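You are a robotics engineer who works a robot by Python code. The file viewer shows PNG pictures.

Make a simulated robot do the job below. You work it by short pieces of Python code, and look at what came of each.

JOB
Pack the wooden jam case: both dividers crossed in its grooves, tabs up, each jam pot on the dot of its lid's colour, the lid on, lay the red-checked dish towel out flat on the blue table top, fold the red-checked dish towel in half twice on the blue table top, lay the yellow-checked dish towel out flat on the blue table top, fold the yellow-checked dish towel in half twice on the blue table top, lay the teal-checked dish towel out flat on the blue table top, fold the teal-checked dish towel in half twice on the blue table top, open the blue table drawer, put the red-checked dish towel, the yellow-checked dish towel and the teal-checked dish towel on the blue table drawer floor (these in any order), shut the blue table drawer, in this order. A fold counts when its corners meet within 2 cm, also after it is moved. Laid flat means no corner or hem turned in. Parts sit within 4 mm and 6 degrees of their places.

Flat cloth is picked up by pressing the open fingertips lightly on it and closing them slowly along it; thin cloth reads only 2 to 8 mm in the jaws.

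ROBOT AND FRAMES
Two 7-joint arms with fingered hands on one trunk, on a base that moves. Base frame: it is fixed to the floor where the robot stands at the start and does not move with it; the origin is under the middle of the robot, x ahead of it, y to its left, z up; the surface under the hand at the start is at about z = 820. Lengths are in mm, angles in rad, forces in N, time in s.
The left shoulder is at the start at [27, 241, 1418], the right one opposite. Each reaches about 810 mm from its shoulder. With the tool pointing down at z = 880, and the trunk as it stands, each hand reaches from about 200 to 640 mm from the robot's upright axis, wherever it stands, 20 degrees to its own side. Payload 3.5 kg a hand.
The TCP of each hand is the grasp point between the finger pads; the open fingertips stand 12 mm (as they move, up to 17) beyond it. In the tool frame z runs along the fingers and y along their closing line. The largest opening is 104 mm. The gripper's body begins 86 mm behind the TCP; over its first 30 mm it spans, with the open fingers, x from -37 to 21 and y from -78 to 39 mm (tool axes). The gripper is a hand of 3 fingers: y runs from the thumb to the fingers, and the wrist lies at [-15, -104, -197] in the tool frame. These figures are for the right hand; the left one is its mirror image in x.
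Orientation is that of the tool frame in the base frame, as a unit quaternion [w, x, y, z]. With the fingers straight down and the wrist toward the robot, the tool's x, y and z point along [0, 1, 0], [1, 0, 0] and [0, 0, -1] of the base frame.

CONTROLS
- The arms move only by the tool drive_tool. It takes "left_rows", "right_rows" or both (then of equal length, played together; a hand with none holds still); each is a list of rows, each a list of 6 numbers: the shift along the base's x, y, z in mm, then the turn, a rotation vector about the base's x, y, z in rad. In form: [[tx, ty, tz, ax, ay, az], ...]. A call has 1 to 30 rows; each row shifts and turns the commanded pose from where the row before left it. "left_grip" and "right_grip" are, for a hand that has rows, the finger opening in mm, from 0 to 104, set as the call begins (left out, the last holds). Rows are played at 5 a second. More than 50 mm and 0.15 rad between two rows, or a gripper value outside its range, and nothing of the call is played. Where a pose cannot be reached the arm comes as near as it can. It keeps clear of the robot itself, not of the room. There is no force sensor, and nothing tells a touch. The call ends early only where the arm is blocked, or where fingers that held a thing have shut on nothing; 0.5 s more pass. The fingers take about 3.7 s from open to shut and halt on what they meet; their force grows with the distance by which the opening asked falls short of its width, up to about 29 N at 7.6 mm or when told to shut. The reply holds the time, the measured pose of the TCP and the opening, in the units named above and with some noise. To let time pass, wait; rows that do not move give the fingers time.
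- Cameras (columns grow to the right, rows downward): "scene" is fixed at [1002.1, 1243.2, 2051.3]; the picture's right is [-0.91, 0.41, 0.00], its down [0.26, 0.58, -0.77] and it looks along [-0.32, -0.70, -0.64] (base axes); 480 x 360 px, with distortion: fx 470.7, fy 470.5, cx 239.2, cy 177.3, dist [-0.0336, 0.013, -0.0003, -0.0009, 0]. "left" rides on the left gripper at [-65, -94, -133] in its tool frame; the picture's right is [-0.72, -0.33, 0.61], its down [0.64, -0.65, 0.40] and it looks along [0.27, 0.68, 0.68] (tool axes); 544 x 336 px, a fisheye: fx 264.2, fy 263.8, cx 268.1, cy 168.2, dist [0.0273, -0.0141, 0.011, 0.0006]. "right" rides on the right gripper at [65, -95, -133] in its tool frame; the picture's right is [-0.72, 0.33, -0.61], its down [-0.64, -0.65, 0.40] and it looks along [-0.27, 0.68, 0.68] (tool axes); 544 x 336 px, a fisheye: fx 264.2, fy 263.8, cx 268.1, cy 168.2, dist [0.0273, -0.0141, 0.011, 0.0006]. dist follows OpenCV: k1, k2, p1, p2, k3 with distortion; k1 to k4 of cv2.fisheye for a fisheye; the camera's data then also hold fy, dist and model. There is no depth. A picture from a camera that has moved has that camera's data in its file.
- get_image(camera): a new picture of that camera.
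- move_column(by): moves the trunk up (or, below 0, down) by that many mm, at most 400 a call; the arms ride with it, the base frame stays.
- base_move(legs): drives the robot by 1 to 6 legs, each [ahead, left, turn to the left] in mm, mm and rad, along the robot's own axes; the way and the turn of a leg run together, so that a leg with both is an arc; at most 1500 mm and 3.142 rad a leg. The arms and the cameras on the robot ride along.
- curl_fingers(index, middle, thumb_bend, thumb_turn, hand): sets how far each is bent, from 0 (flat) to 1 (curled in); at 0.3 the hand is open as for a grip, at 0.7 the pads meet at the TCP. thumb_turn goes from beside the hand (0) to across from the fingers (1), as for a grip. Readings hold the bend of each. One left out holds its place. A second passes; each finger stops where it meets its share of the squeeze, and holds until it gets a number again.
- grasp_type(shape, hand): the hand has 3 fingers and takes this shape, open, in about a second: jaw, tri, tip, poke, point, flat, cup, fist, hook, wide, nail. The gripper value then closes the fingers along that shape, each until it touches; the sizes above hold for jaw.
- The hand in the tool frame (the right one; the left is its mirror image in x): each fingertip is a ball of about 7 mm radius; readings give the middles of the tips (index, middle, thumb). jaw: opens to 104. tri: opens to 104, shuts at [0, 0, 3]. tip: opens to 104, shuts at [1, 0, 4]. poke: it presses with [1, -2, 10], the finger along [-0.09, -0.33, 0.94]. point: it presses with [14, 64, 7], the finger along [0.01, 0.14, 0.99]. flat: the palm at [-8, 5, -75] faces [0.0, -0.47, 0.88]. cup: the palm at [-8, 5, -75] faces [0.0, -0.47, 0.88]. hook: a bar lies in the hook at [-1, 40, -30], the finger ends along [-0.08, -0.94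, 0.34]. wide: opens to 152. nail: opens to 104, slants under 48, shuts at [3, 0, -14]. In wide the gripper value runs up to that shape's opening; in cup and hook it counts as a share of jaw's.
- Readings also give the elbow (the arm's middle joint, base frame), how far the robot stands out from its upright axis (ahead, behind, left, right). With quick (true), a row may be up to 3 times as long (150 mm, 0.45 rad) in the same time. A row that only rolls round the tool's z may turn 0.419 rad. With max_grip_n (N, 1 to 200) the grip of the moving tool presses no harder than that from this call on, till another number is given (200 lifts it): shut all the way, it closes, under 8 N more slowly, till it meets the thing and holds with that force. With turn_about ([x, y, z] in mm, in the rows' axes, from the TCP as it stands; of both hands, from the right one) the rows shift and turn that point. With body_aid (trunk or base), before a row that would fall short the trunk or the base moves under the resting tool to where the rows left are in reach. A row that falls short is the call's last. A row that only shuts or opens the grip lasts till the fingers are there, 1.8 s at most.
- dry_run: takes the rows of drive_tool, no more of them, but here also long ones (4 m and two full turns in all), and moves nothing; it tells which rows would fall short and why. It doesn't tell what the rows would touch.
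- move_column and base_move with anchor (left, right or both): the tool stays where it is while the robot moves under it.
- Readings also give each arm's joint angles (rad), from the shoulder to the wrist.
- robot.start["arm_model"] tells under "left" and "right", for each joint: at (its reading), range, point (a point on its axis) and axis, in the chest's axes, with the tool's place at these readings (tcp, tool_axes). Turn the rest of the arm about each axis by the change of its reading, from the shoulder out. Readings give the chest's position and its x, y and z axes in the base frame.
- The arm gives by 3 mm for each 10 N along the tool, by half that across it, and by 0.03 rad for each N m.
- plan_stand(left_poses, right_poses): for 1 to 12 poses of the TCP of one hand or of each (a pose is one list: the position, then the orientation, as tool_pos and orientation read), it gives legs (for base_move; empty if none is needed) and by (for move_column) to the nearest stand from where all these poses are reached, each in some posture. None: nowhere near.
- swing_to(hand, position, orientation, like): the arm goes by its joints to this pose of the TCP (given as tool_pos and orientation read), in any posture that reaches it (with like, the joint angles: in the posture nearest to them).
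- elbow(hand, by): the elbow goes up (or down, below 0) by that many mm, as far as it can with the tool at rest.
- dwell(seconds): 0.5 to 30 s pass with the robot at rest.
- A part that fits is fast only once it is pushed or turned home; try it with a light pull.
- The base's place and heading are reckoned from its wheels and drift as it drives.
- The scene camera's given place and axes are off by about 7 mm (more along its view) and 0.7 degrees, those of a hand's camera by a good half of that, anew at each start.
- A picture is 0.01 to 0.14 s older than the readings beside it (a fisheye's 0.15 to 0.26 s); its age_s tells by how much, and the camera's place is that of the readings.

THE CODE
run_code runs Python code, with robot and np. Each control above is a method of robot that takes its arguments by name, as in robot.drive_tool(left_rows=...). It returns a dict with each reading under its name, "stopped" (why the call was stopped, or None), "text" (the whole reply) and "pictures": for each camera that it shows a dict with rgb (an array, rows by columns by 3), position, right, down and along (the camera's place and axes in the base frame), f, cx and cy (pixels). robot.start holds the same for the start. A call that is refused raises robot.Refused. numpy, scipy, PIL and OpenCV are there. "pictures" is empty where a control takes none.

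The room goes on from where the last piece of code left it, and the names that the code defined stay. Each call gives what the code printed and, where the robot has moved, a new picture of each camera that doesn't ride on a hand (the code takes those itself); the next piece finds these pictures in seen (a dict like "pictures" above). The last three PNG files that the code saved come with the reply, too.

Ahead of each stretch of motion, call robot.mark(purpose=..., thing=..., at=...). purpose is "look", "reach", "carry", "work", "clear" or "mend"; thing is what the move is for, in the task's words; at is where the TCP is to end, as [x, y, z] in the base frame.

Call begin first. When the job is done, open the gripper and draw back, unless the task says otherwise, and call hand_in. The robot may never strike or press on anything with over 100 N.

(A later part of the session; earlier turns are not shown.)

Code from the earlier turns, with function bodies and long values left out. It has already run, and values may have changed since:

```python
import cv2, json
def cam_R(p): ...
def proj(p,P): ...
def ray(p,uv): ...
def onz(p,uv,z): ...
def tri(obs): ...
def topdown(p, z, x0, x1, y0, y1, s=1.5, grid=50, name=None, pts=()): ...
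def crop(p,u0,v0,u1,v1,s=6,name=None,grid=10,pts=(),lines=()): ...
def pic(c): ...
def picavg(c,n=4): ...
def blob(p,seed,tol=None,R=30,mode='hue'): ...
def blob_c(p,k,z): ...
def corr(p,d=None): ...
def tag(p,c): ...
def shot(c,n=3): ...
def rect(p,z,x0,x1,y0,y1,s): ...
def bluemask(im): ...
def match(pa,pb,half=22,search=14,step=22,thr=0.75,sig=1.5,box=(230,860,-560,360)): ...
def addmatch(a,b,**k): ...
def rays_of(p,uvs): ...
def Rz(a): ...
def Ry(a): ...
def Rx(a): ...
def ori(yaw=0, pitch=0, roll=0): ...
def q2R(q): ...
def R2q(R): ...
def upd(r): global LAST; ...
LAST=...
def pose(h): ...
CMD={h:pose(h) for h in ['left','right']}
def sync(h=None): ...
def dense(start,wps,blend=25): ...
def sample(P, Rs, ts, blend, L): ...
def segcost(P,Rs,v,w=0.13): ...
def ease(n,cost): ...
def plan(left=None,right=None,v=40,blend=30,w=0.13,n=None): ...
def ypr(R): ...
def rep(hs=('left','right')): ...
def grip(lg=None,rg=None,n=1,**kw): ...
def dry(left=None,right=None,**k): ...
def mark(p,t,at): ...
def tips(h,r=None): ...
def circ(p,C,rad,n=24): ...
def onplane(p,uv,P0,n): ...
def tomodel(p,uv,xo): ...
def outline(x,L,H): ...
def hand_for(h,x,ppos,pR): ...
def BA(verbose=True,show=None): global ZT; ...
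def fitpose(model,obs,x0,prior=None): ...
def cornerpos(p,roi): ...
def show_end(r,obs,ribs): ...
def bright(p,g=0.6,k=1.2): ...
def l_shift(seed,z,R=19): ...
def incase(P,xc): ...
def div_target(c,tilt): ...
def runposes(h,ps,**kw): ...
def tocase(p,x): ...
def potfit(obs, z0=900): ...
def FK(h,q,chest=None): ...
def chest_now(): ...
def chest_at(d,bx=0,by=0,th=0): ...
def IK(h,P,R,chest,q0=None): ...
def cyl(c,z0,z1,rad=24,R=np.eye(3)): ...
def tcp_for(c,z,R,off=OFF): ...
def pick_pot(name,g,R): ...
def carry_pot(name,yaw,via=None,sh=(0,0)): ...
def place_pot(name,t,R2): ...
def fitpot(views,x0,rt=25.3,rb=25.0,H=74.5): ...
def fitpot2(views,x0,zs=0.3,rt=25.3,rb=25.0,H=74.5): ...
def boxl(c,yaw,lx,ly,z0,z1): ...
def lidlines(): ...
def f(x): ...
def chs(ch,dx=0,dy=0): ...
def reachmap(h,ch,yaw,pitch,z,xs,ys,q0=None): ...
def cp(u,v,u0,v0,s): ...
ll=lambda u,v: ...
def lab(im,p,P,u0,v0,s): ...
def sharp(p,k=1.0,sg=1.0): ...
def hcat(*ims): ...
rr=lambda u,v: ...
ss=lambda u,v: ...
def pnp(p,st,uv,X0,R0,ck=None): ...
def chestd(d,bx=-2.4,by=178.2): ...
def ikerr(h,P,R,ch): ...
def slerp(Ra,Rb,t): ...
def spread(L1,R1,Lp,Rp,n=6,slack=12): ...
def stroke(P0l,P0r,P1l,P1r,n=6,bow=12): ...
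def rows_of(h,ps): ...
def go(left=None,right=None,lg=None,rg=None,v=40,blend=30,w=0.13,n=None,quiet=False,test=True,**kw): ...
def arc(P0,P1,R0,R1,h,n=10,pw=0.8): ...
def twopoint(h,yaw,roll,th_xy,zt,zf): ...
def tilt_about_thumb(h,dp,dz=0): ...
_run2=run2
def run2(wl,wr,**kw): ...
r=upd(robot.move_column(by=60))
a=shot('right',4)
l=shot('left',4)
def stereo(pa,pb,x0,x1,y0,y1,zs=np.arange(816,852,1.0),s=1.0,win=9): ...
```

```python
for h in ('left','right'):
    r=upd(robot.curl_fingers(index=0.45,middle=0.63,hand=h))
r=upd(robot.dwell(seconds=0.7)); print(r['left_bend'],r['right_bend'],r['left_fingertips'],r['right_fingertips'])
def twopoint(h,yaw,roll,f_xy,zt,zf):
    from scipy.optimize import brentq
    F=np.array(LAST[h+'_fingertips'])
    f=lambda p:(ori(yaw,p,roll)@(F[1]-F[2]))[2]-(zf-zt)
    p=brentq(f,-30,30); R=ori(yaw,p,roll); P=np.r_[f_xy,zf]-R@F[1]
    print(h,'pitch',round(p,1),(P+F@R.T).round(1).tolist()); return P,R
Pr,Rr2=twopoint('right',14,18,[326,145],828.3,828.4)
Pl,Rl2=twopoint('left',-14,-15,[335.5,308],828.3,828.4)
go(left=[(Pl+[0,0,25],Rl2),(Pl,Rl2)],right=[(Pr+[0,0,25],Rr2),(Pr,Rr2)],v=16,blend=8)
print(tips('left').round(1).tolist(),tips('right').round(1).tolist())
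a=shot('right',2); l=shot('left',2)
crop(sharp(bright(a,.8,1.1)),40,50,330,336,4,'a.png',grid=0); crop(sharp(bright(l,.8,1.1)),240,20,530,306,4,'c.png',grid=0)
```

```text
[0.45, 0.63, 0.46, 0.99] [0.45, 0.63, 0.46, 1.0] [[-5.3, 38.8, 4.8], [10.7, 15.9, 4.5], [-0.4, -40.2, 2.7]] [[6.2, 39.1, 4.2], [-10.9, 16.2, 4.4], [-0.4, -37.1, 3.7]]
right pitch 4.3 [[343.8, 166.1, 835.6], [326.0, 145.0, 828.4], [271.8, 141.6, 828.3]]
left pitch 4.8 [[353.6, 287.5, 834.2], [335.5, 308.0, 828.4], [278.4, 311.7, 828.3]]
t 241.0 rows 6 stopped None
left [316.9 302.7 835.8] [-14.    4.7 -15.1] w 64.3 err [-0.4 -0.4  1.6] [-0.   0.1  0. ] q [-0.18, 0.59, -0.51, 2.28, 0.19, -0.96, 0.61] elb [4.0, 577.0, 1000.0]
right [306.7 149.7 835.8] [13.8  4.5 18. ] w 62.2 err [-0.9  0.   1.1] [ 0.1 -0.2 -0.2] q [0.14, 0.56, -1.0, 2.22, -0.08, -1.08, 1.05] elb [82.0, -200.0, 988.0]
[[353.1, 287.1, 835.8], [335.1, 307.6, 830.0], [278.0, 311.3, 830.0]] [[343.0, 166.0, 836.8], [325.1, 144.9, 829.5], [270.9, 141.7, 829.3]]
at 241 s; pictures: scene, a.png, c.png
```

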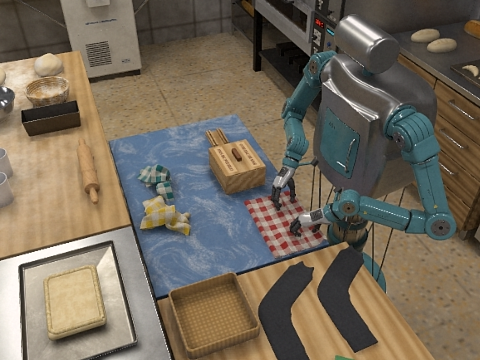

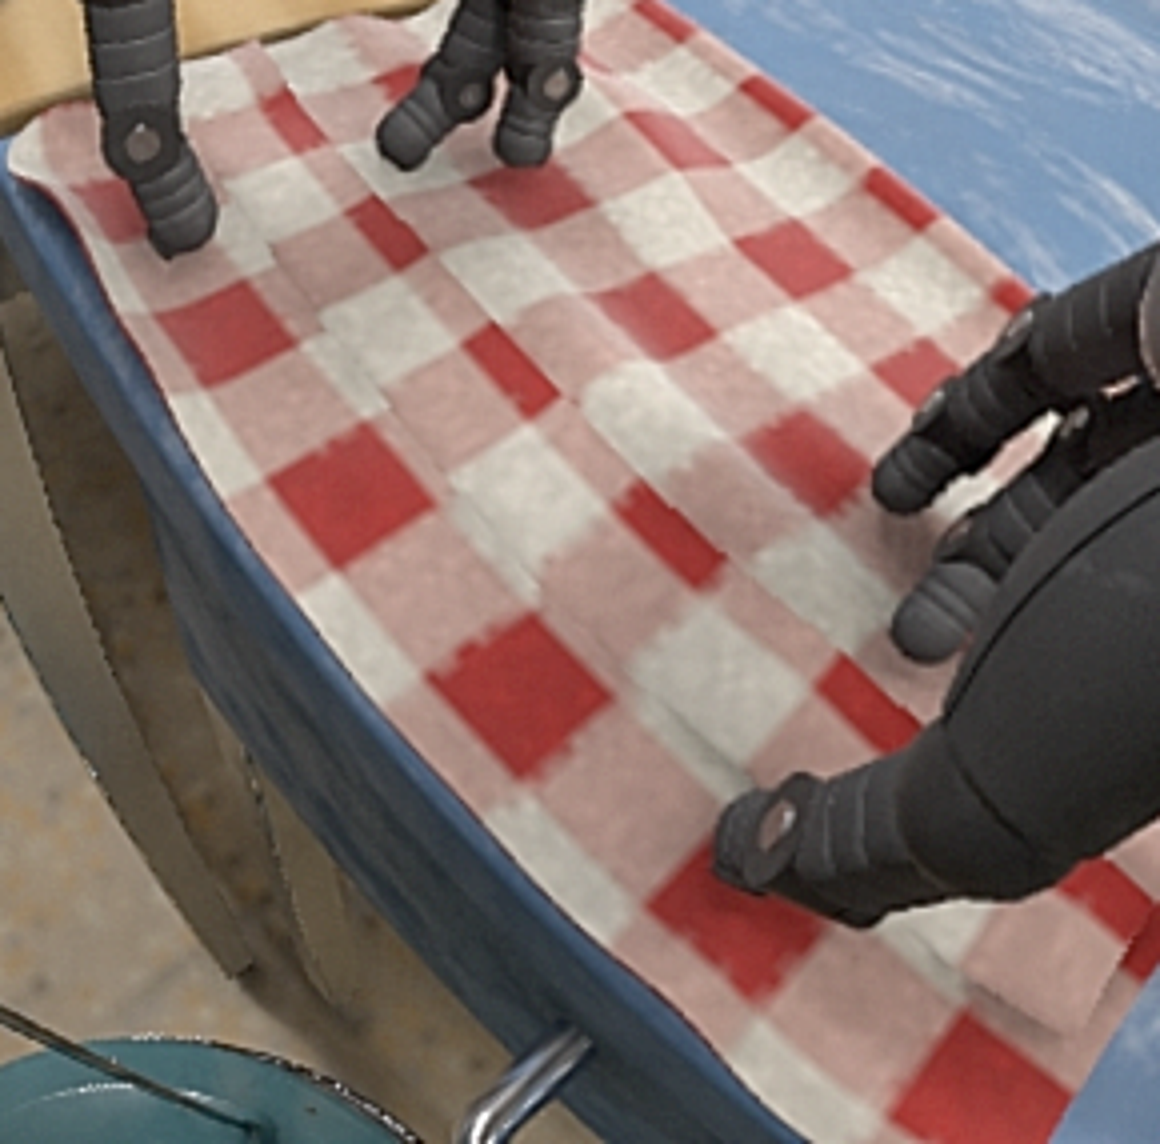

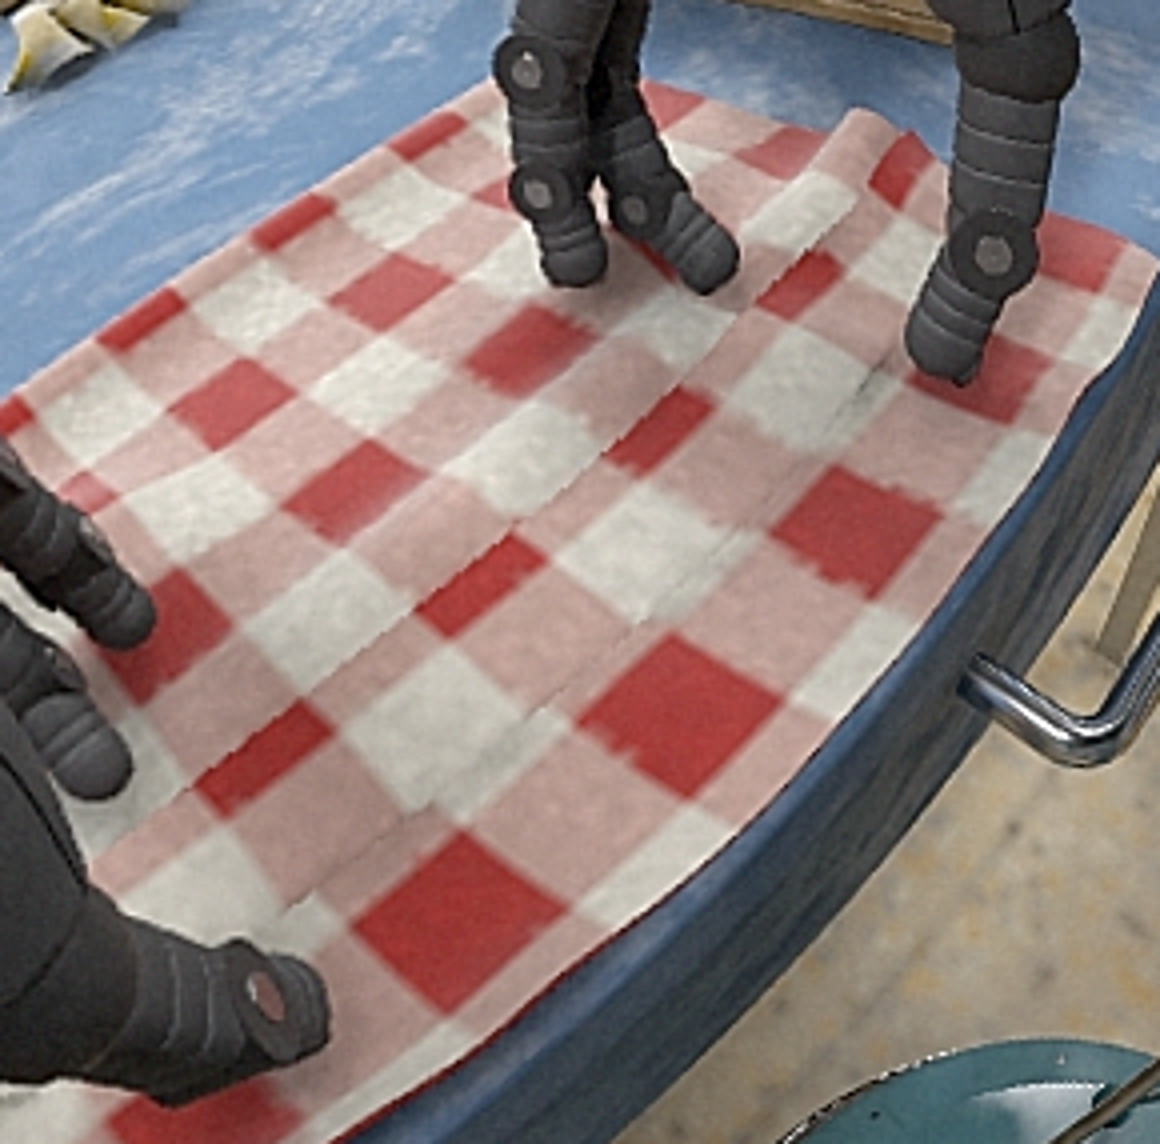

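```python
run2([(Pl-[0,0,0.6],Rl2)],[(Pr-[0,0,0.9],Rr2)])
for h in ('left','right'):
    r=upd(robot.curl_fingers(thumb_bend=0.56,hand=h))
r=upd(robot.dwell(seconds=0.5)); print(r['left_bend'],r['right_bend'],tips('left').round(1).tolist(),tips('right').round(1).tolist())
a=shot('right',2); l=shot('left',2)
crop(sharp(bright(a,.8,1.1)),40,50,330,336,4,'a.png',grid=0); crop(sharp(bright(l,.8,1.1)),240,20,530,306,4,'c.png',grid=0)
```

```text
t 241.4 None
left [316.9 302.9 835.7] [-14.    4.6 -15.1] w 64.3 err [-0.4 -0.2  2.1] [-0.   0.2  0. ] q [-0.18, 0.59, -0.51, 2.28, 0.19, -0.96, 0.61] elb [4.0, 577.0, 1000.0]
right [306.8 149.8 835.8] [13.8  4.5 18. ] w 62.4 err [-0.8  0.1  2. ] [ 0.1 -0.2 -0.2] q [0.14, 0.56, -1.0, 2.22, -0.08, -1.08, 1.05] elb [82.0, -200.0, 988.0]
[0.45, 0.63, 0.54, 0.99] [0.45, 0.63, 0.57, 1.0] [[353.0, 287.4, 834.8], [335.0, 307.9, 829.0], [290.5, 307.1, 829.6]] [[343.0, 166.0, 836.2], [325.1, 144.9, 828.9], [283.1, 147.0, 831.2]]
at 244 s; pictures: scene, a.png, c.png
```

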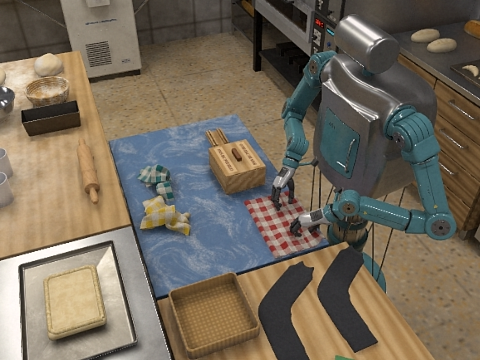

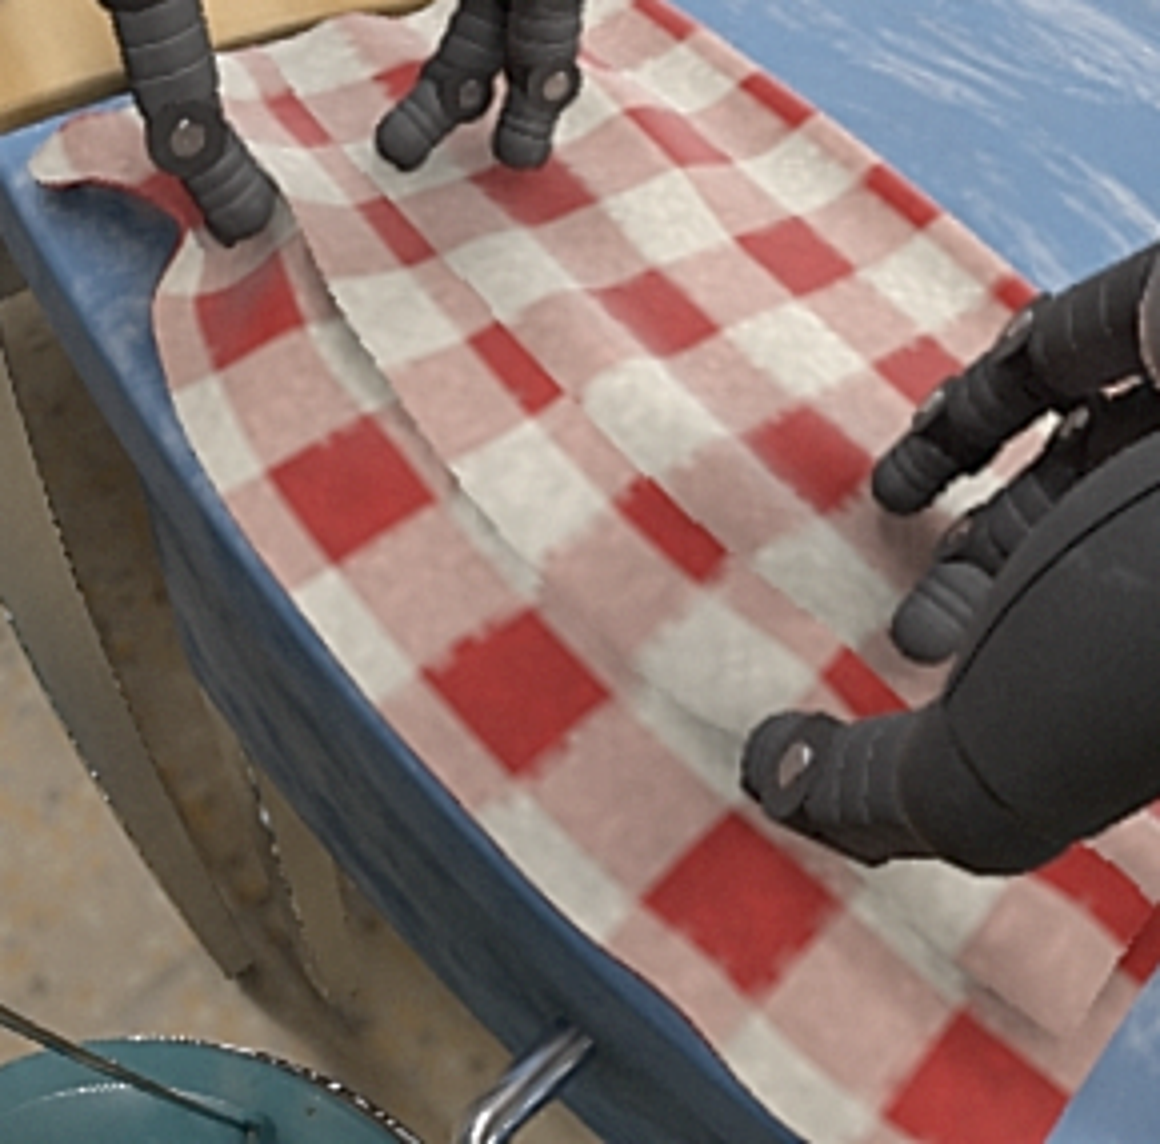

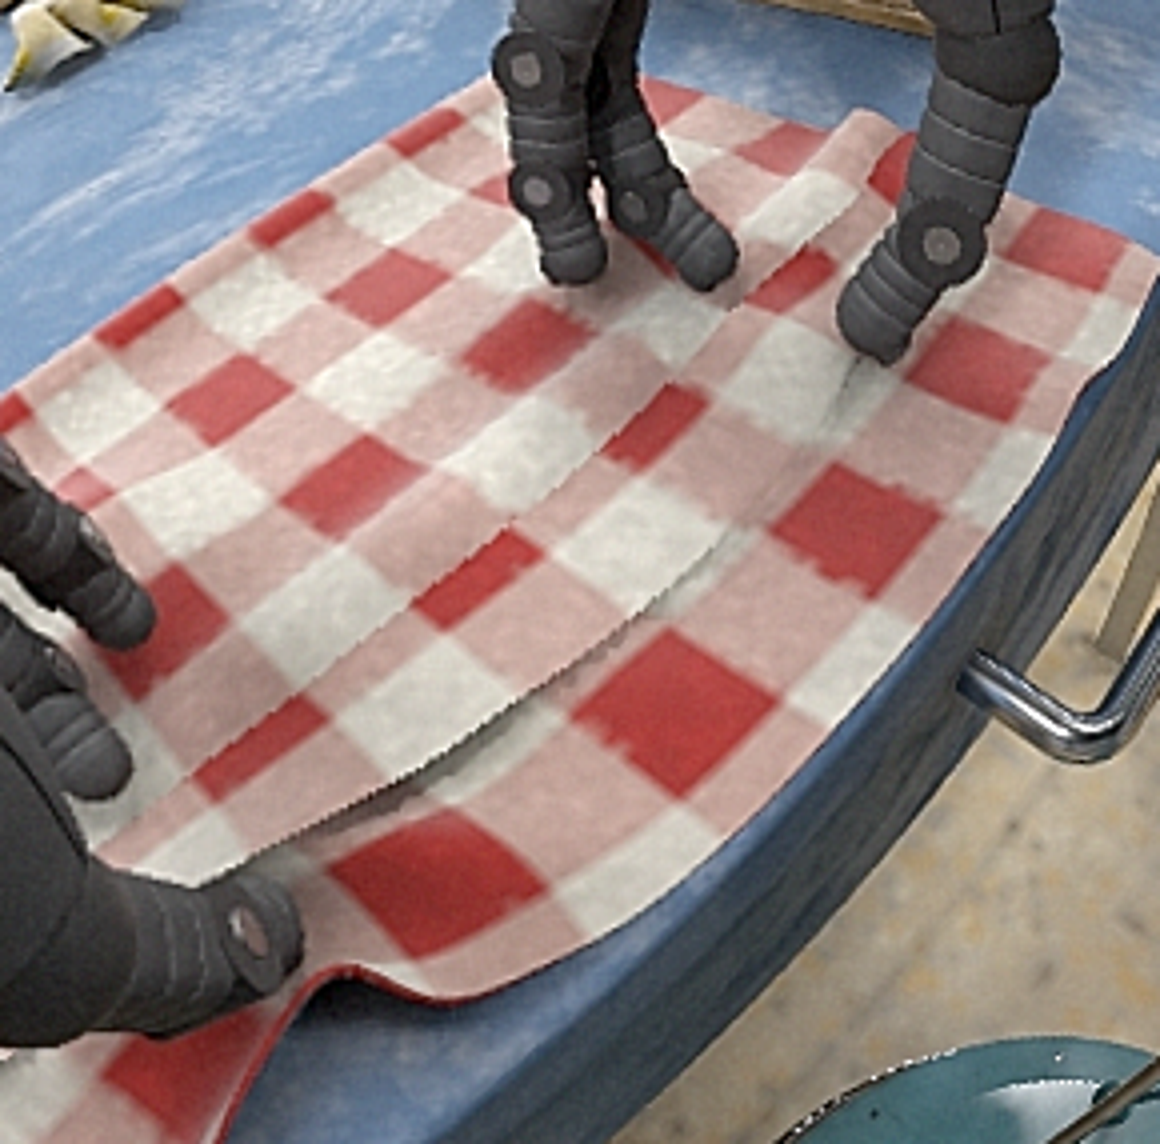

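```python
r=upd(robot.curl_fingers(thumb_bend=0.45,hand='left'))
r=upd(robot.curl_fingers(middle=0.69,hand='right'))
r=upd(robot.dwell(seconds=0.5)); print(r['left_bend'],r['right_bend'],tips('left').round(1).tolist(),tips('right').round(1).tolist())
a=shot('right',2); l=shot('left',2)
crop(sharp(bright(a,.8,1.1)),40,50,330,336,4,'a.png',grid=0); crop(sharp(bright(l,.8,1.1)),380,30,510,140,9,'c.png',grid=0)
```

```text
[0.45, 0.63, 0.48, 0.99] [0.45, 0.69, 0.57, 1.0] [[353.2, 287.3, 835.4], [335.1, 307.8, 829.7], [279.2, 310.4, 829.5]] [[343.5, 166.0, 836.6], [318.0, 142.9, 829.0], [283.6, 147.0, 831.4]]
at 246 s; pictures: scene, a.png, c.png
```

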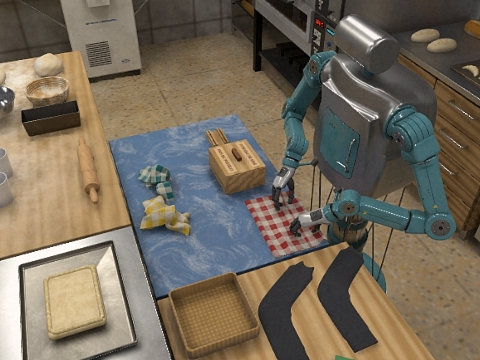

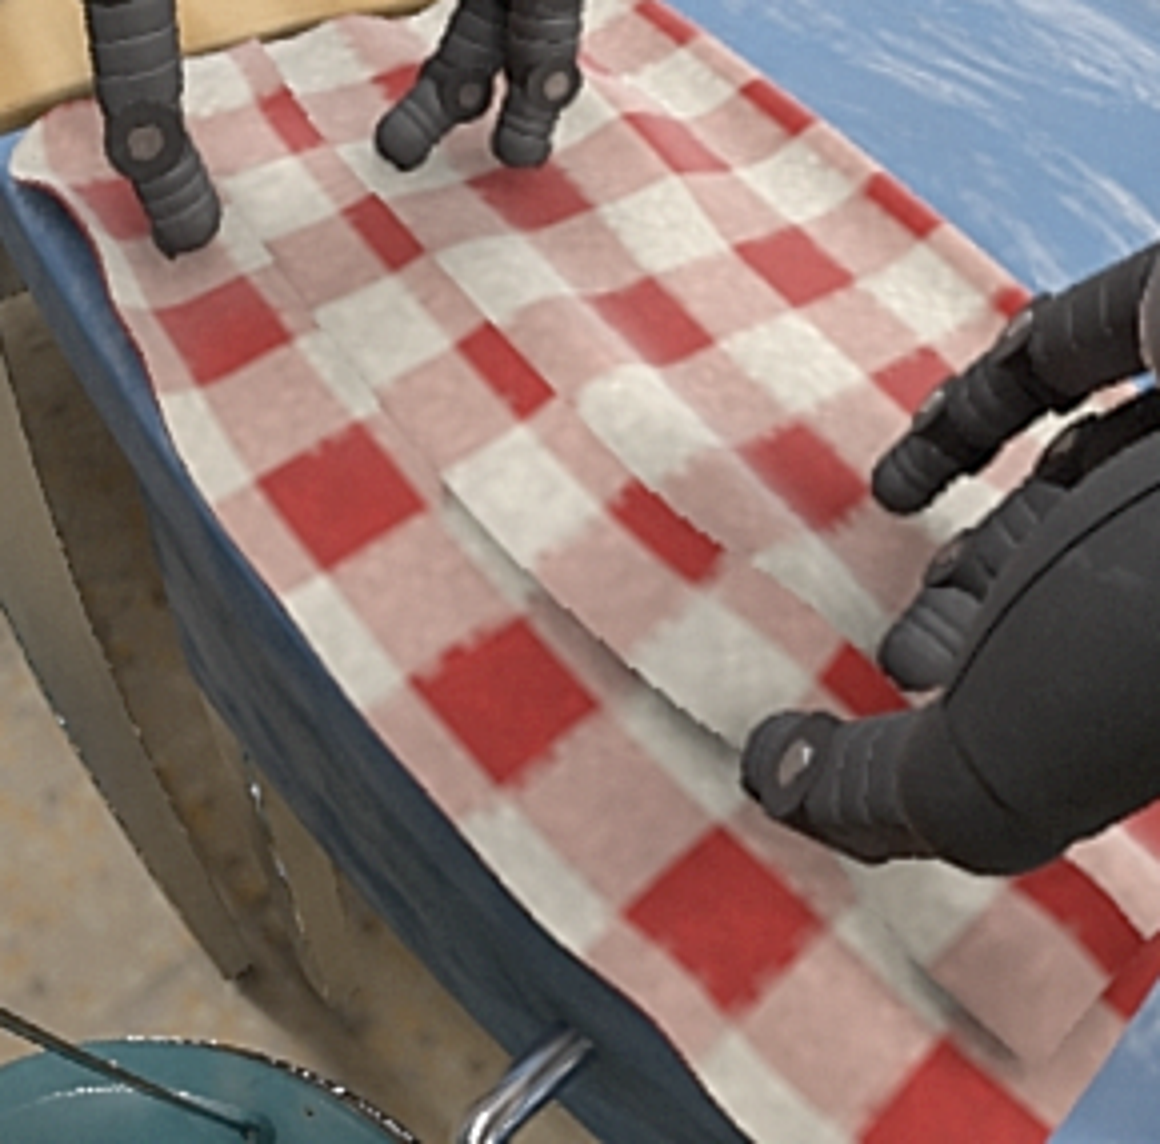

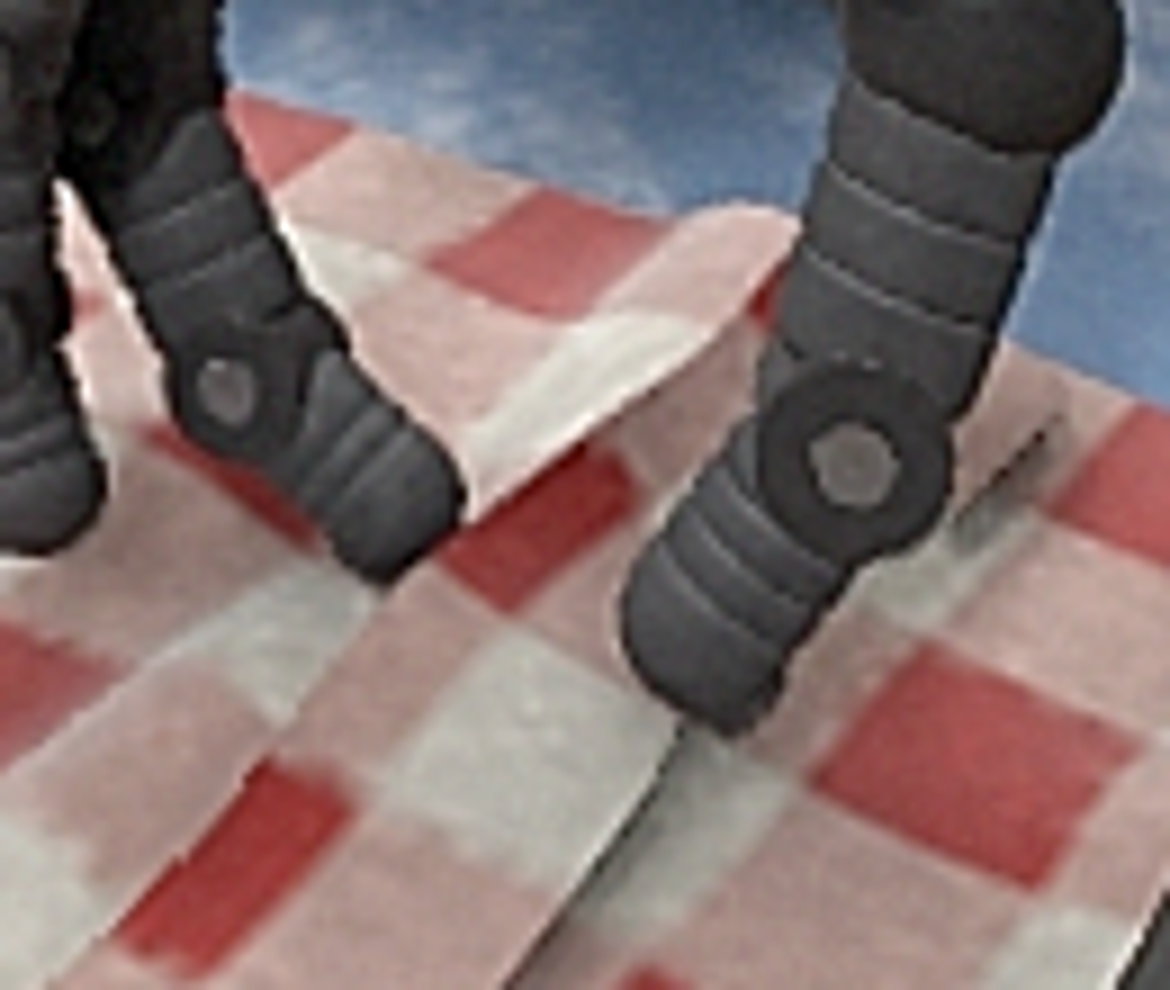

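```python
hcat(crop(sharp(bright(a,.7,1.2)),110,250,250,336,4,grid=10),crop(sharp(bright(l,.7,1.2)),440,80,544,240,5,grid=10)).save('a.png')
crop(a,0,0,544,336,2,'b.png',grid=0);crop(l,0,0,544,336,2,'c.png',grid=0)
```

```text
at 246 s; pictures: a.png, b.png, c.png
```

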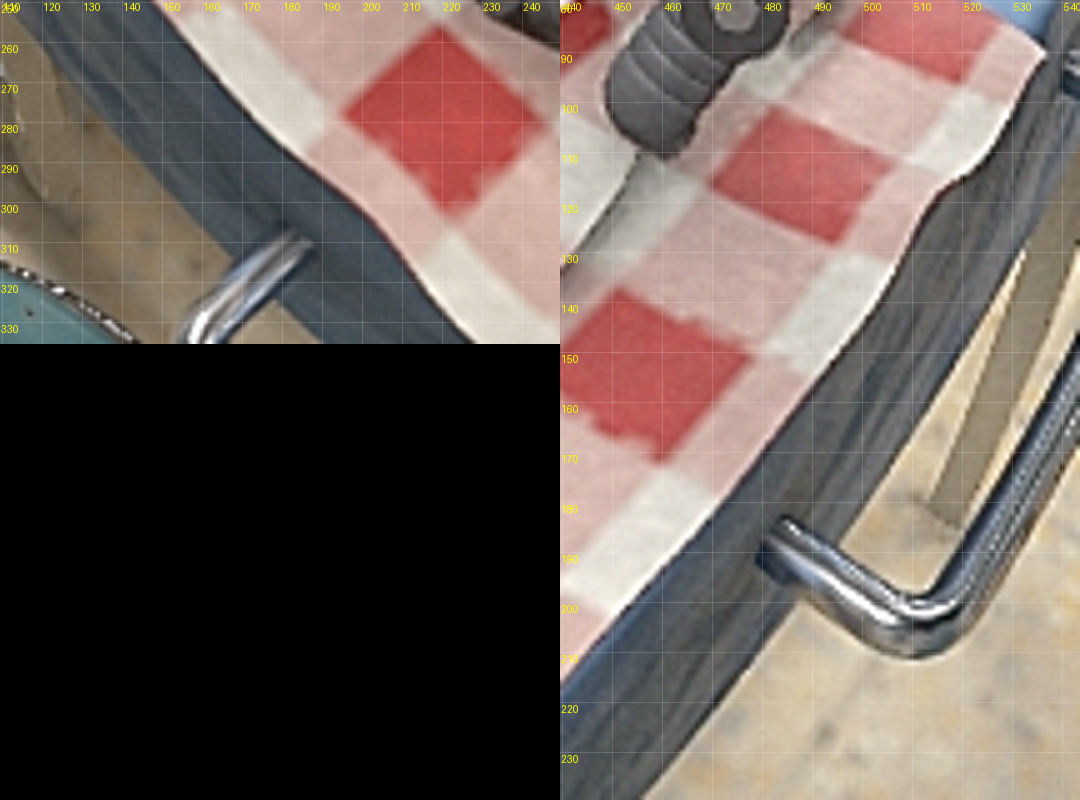

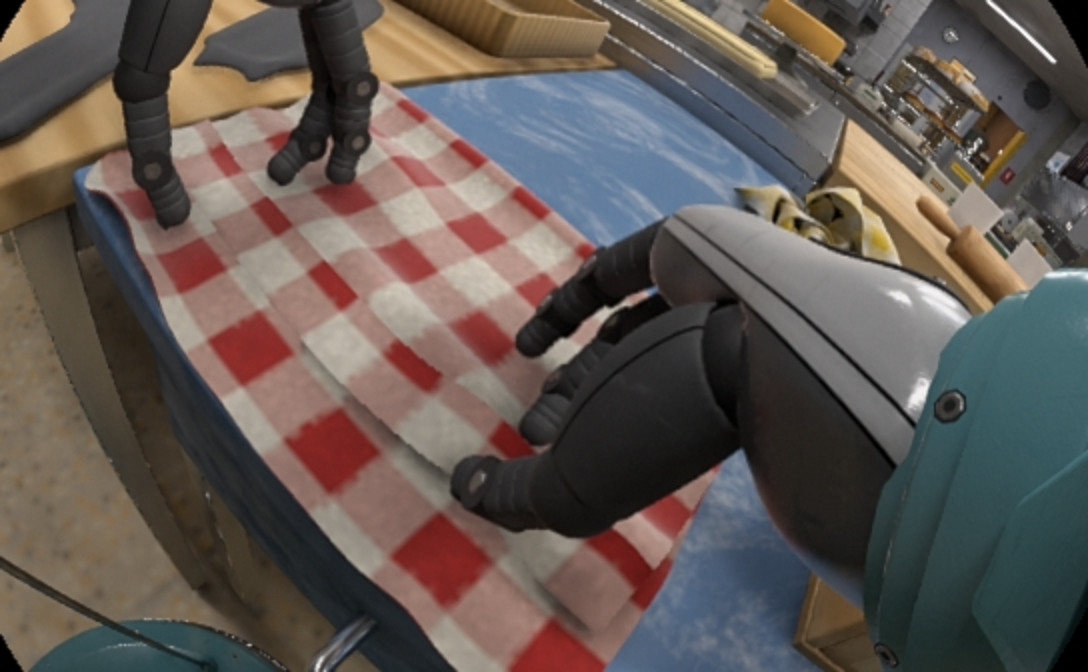

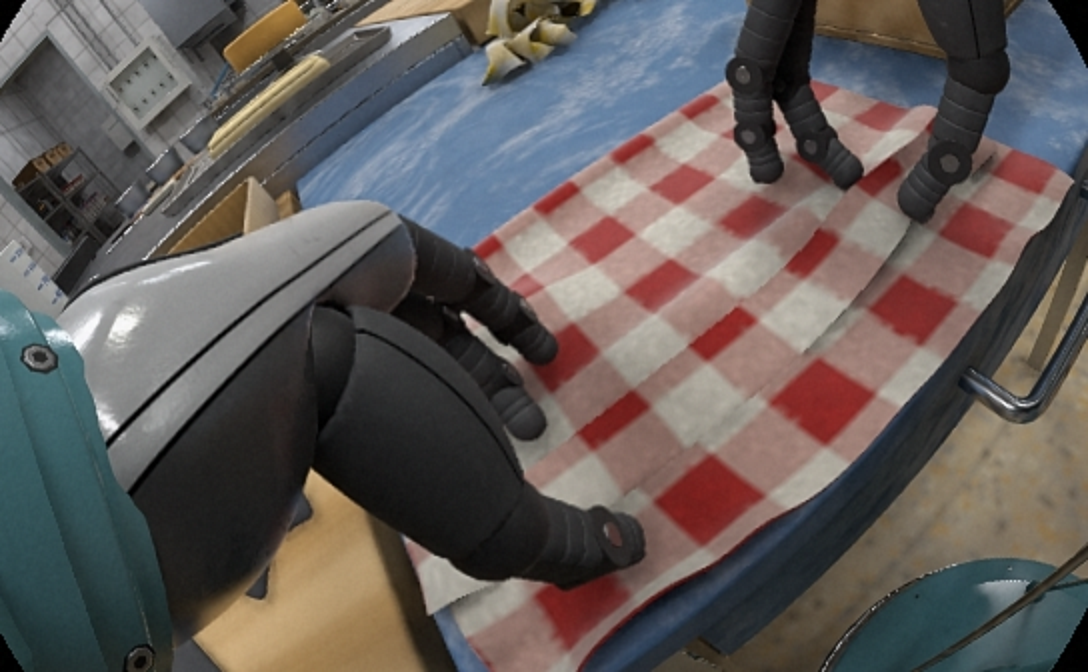

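```python
print('post root',tri([(a,(184.5,310)),(l,(482.5,188.5))]),'bend',tri([(a,(158,333)),(l,(510,204))]))
```

```text
post root (array([248.1, 144.2, 737.4]), [[-0.7, 0.6], [-0.6, -0.6]]) bend (array([216.3, 147.4, 744.5]), [[-0.7, 0.6], [-0.6, -0.5]])
at 246 s; pictures: none, as the robot has not moved
```

```python
(pl,Rl_),(pr,Rr_)=CMD['left'],CMD['right']
mark('mend','red-checked dish towel',[370,145,835])
r=upd(robot.curl_fingers(middle=0.62,hand='right'))
run2([(pl+[0,0,10],Rl_),(pl+[4,0,26],Rl_),(pl+[15,0,34],Rl_)],[(pr+[-2,0,10],Rr_),(pr+[4,0,26],Rr_),(pr+[15,0,34],Rr_)])
go(left=[(np.array([378,308,868.]),ori(-10,5,-12))],right=[(np.array([368,143,868.]),ori(10,5,14))],lg=80,rg=80,v=14)
print(LAST['left_fingertips'],LAST['right_fingertips'])
a=shot('right',2); l=shot('left',2); s=shot('scene',4)
hcat(topdown(l,825,230,480,215,390,3.1,grid=20,pts=tips('left')),topdown(a,825,230,480,50,225,3.1,grid=20,pts=tips('right'))).save('b.png')
topdown(s,822,200,600,-20,460,2,grid=50,name='a.png')
```

```text
t 248.1 None
left [331.7 302.9 868.6] [-14.    4.6 -15.1] w 64.5 err [-0.6 -0.2  1. ] [-0.   0.2  0. ] q [-0.1, 0.59, -0.49, 2.35, 0.25, -1.09, 0.62] elb [25.0, 578.0, 998.0]
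right [321.7 149.8 869.1] [13.8  4.3 18. ] w 48.1 err [-0.9  0.1  1.3] [ 0.  -0.  -0.2] q [0.21, 0.55, -0.96, 2.28, 0.01, -1.19, 1.02] elb [101.0, -196.0, 989.0]
t 249.5 rows 5 stopped None
left [377.4 307.6 869.1] [-10.1   5.3 -12.2] w 79.8 err [-0.6 -0.4  1.1] [-0.2 -0.2 -0.2] q [0.02, 0.51, -0.5, 2.25, 0.21, -1.16, 0.62] elb [56.0, 556.0, 985.0]
right [367.5 143.1 868.8] [10.1  5.  14.2] w 79.0 err [-0.5  0.1  0.8] [0.2 0.1 0.1] q [0.3, 0.48, -0.95, 2.18, 0.01, -1.25, 1.02] elb [128.0, -180.0, 988.0]
[[-5.6, 46.4, 3.7], [11.3, 46.8, 4.3], [0.3, -48.6, 2.7]] [[6.8, 47.8, 4.0], [-10.8, 47.6, 4.4], [-0.2, -48.6, 3.0]]
at 249 s; pictures: scene, b.png, a.png
```

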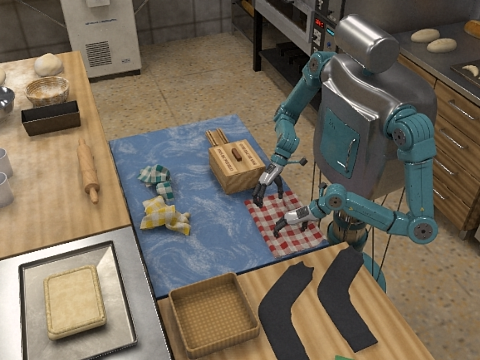

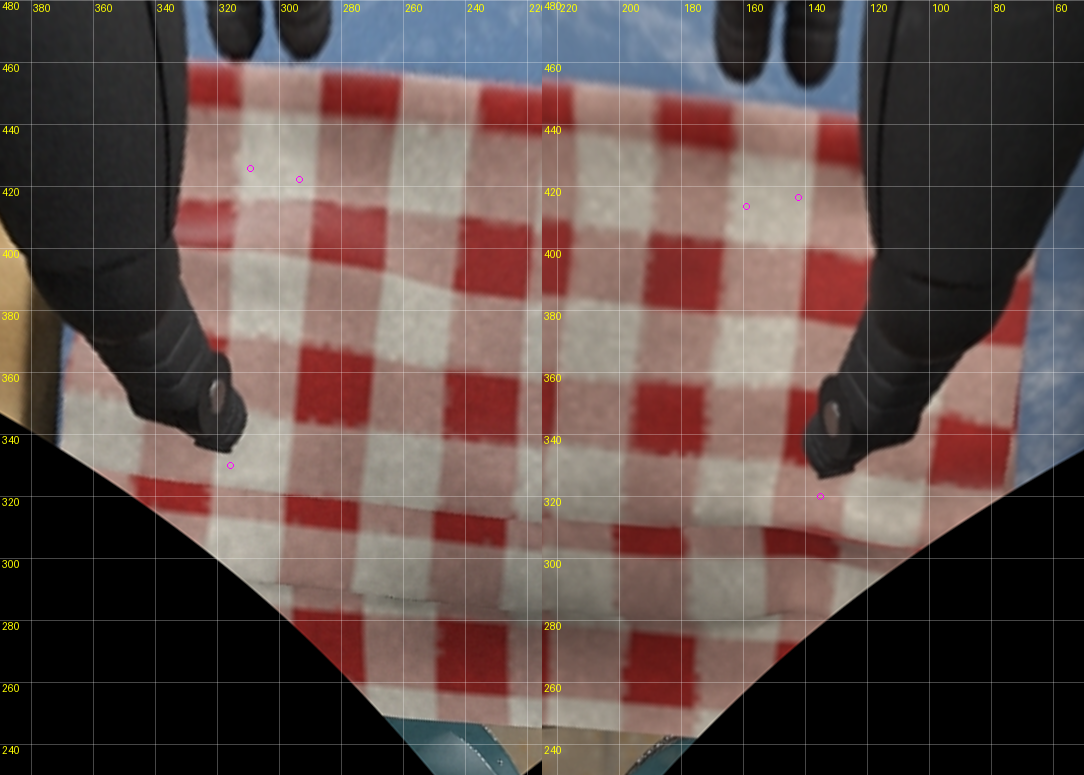

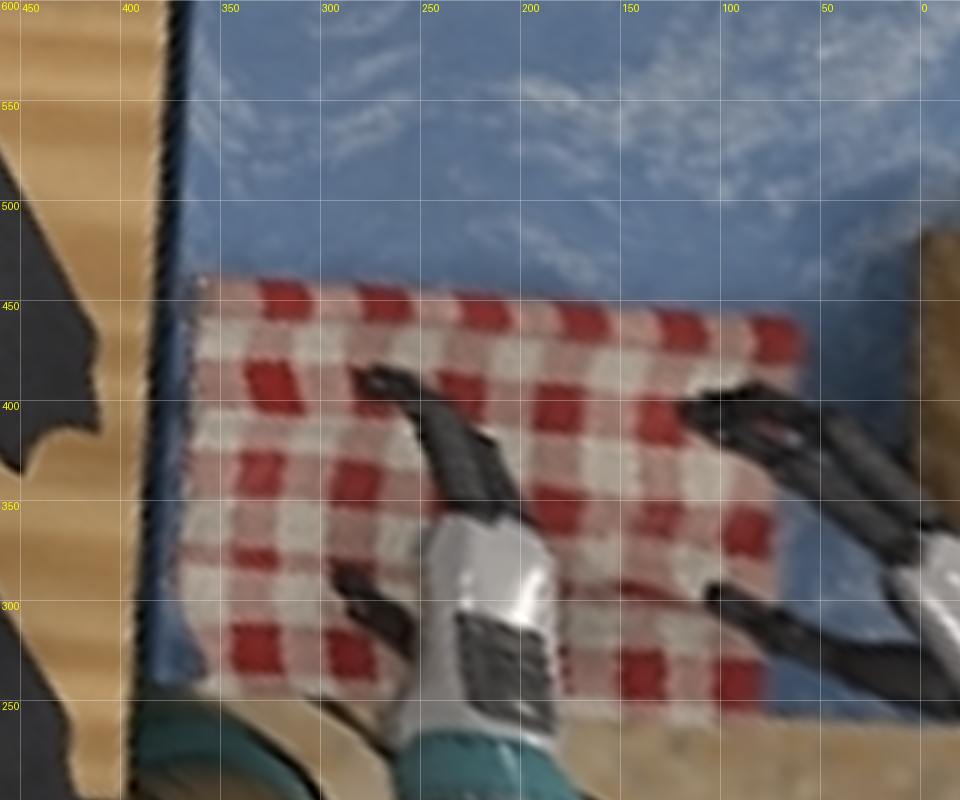

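```python
def tp(h,yaw,roll,th_xy,zt,zf,F=None):
    from scipy.optimize import brentq
    F=np.array(LAST[h+'_fingertips']) if F is None else F
    f=lambda p:min((ori(yaw,p,roll)@(F[i]-F[2]))[2] for i in (0,1))-(zf-zt)
    p=brentq(f,-40,40); R=ori(yaw,p,roll); return np.r_[th_xy,zt]-R@F[2],R
FL_,FR_=np.array(LAST['left_fingertips']),np.array(LAST['right_fingertips'])
seq=[(0,26,32),(0,12,18),(0,3,9),(0,0,6),(-5,0,5),(-14,0,2),(-24,0,0),(-36,0,0),(-48,0,0),(-60,0,0),(-70,0,0),(-76,0,0),(-78,0,0)]
wl=[tp('left',-10,-12,[335+d,316-0.045*d],828.8+a_,827.7+b_) for d,a_,b_ in seq]
wr=[tp('right',10,14,[321+d,135-0.045*d],828.8+a_,827.7+b_) for d,a_,b_ in seq]
mark('mend','red-checked dish towel',wr[-1][0])
run2(wl,wr); print(tips('left').round(1).tolist(),tips('right').round(1).tolist())
a=shot('right',2); l=shot('left',2)
crop(a,0,0,544,336,2,'b.png',grid=0);crop(l,0,0,544,336,2,'c.png',grid=0)
```

```text
t 252.4 None
left [304.4 311.2 834.3] [-10.2   1.6 -12. ] w 80.6 err [-0.4 -0.2  1.4] [ 0.   0.  -0.2] q [-0.22, 0.55, -0.51, 2.32, 0.08, -1.09, 0.66] elb [-6.0, 566.0, 996.0]
right [290.6 146.1 834.4] [10.2  1.8 13.8] w 79.2 err [-0.2 -0.3  1.2] [-0.2 -0.2  0.2] q [0.12, 0.51, -1.04, 2.25, -0.17, -1.25, 1.08] elb [76.0, -185.0, 981.0]
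[[349.0, 296.8, 833.2], [352.4, 312.9, 829.1], [256.6, 319.5, 830.2]] [[336.3, 162.0, 833.7], [339.3, 145.3, 829.9], [242.8, 138.0, 829.9]]
at 253 s; pictures: scene, b.png, c.png
```

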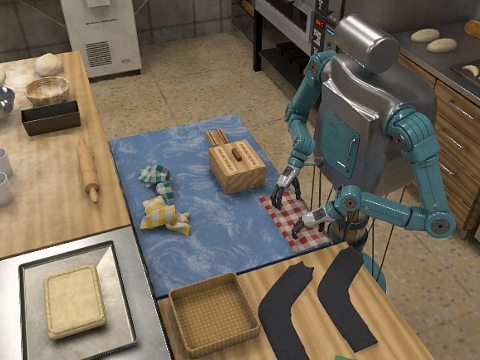

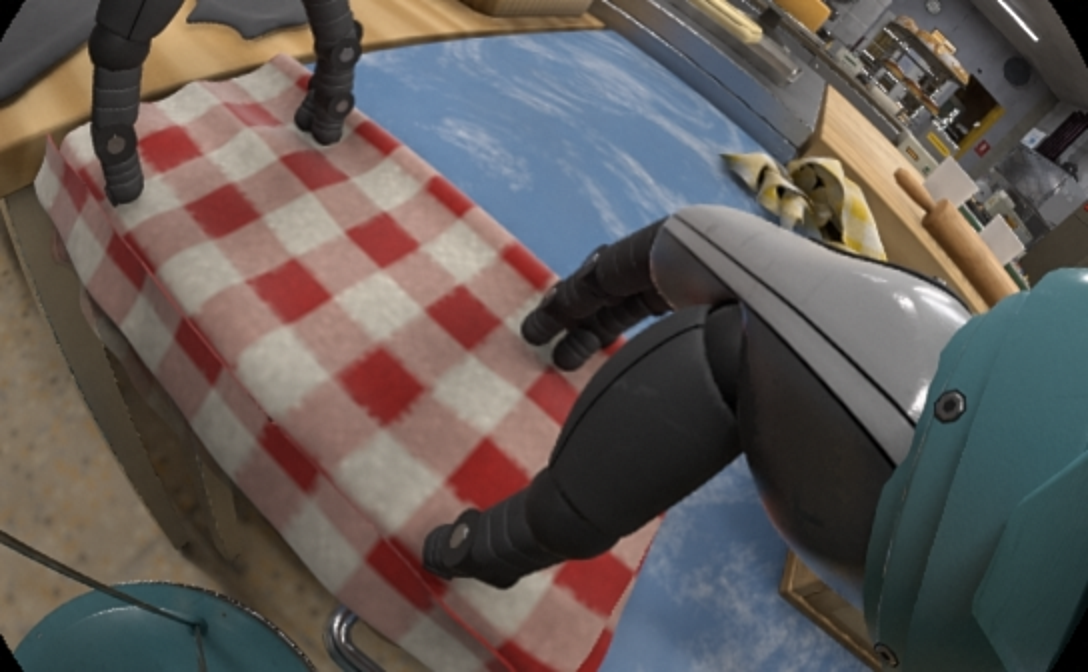

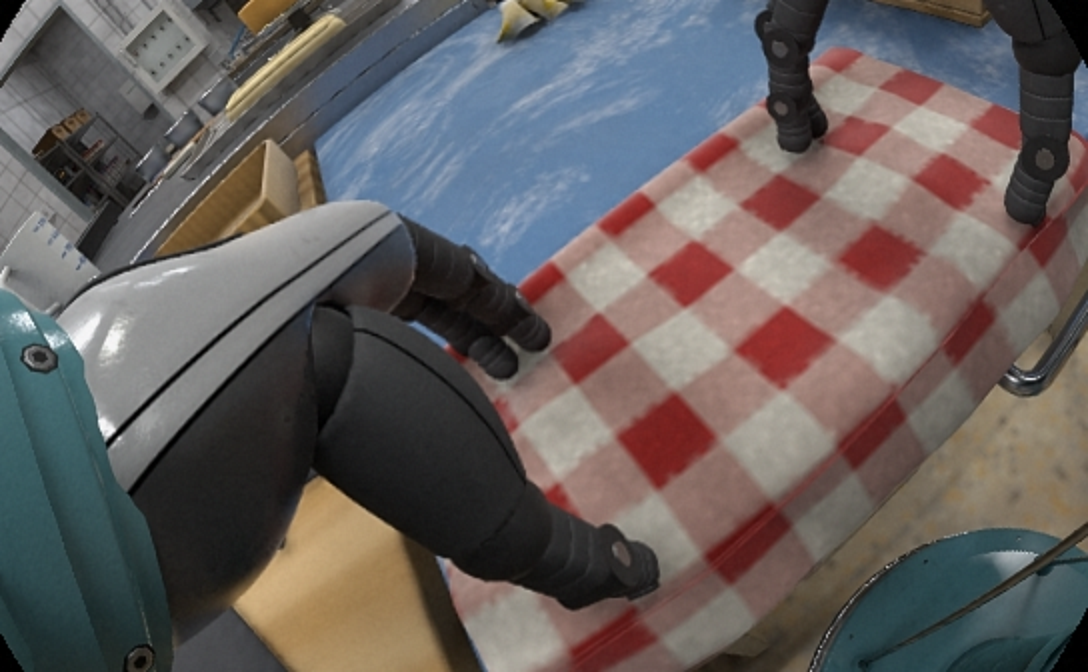

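```python
seq=[(-81,0,0),(-88,0,0),(-95,0,0),(-100,0,0)]
wl=[tp('left',-10,-12,[335+d,316-0.045*d],828.8+a_,827.4+b_,FL_) for d,a_,b_ in seq]
wr=[tp('right',10,14,[321+d,135-0.045*d],828.8+a_,827.4+b_,FR_) for d,a_,b_ in seq]
run2(wl,wr); print(tips('left').round(1).tolist(),tips('right').round(1).tolist())
a=shot('right',2); l=shot('left',2)
crop(a,0,0,544,336,2,'b.png',grid=0);crop(l,0,0,544,336,2,'c.png',grid=0)
```

```text
t 257.5 None
left [282.6 312.2 833.7] [-10.2   1.8 -12. ] w 80.6 err [-0.2 -0.1  0.9] [-0.  -0.3 -0.2] q [-0.3, 0.57, -0.51, 2.37, 0.03, -1.06, 0.68] elb [-26.0, 570.0, 1004.0]
right [268.8 147.4 834.3] [10.2  1.9 13.9] w 79.4 err [-0.1  0.   1.3] [-0.1 -0.4  0.2] q [0.06, 0.51, -1.06, 2.28, -0.24, -1.26, 1.1] elb [59.0, -187.0, 981.0]
[[327.2, 297.8, 832.7], [332.2, 313.0, 829.0], [234.8, 320.5, 829.5]] [[314.5, 163.3, 833.6], [317.5, 146.6, 829.8], [221.0, 139.3, 829.7]]
at 258 s; pictures: scene, b.png, c.png
```

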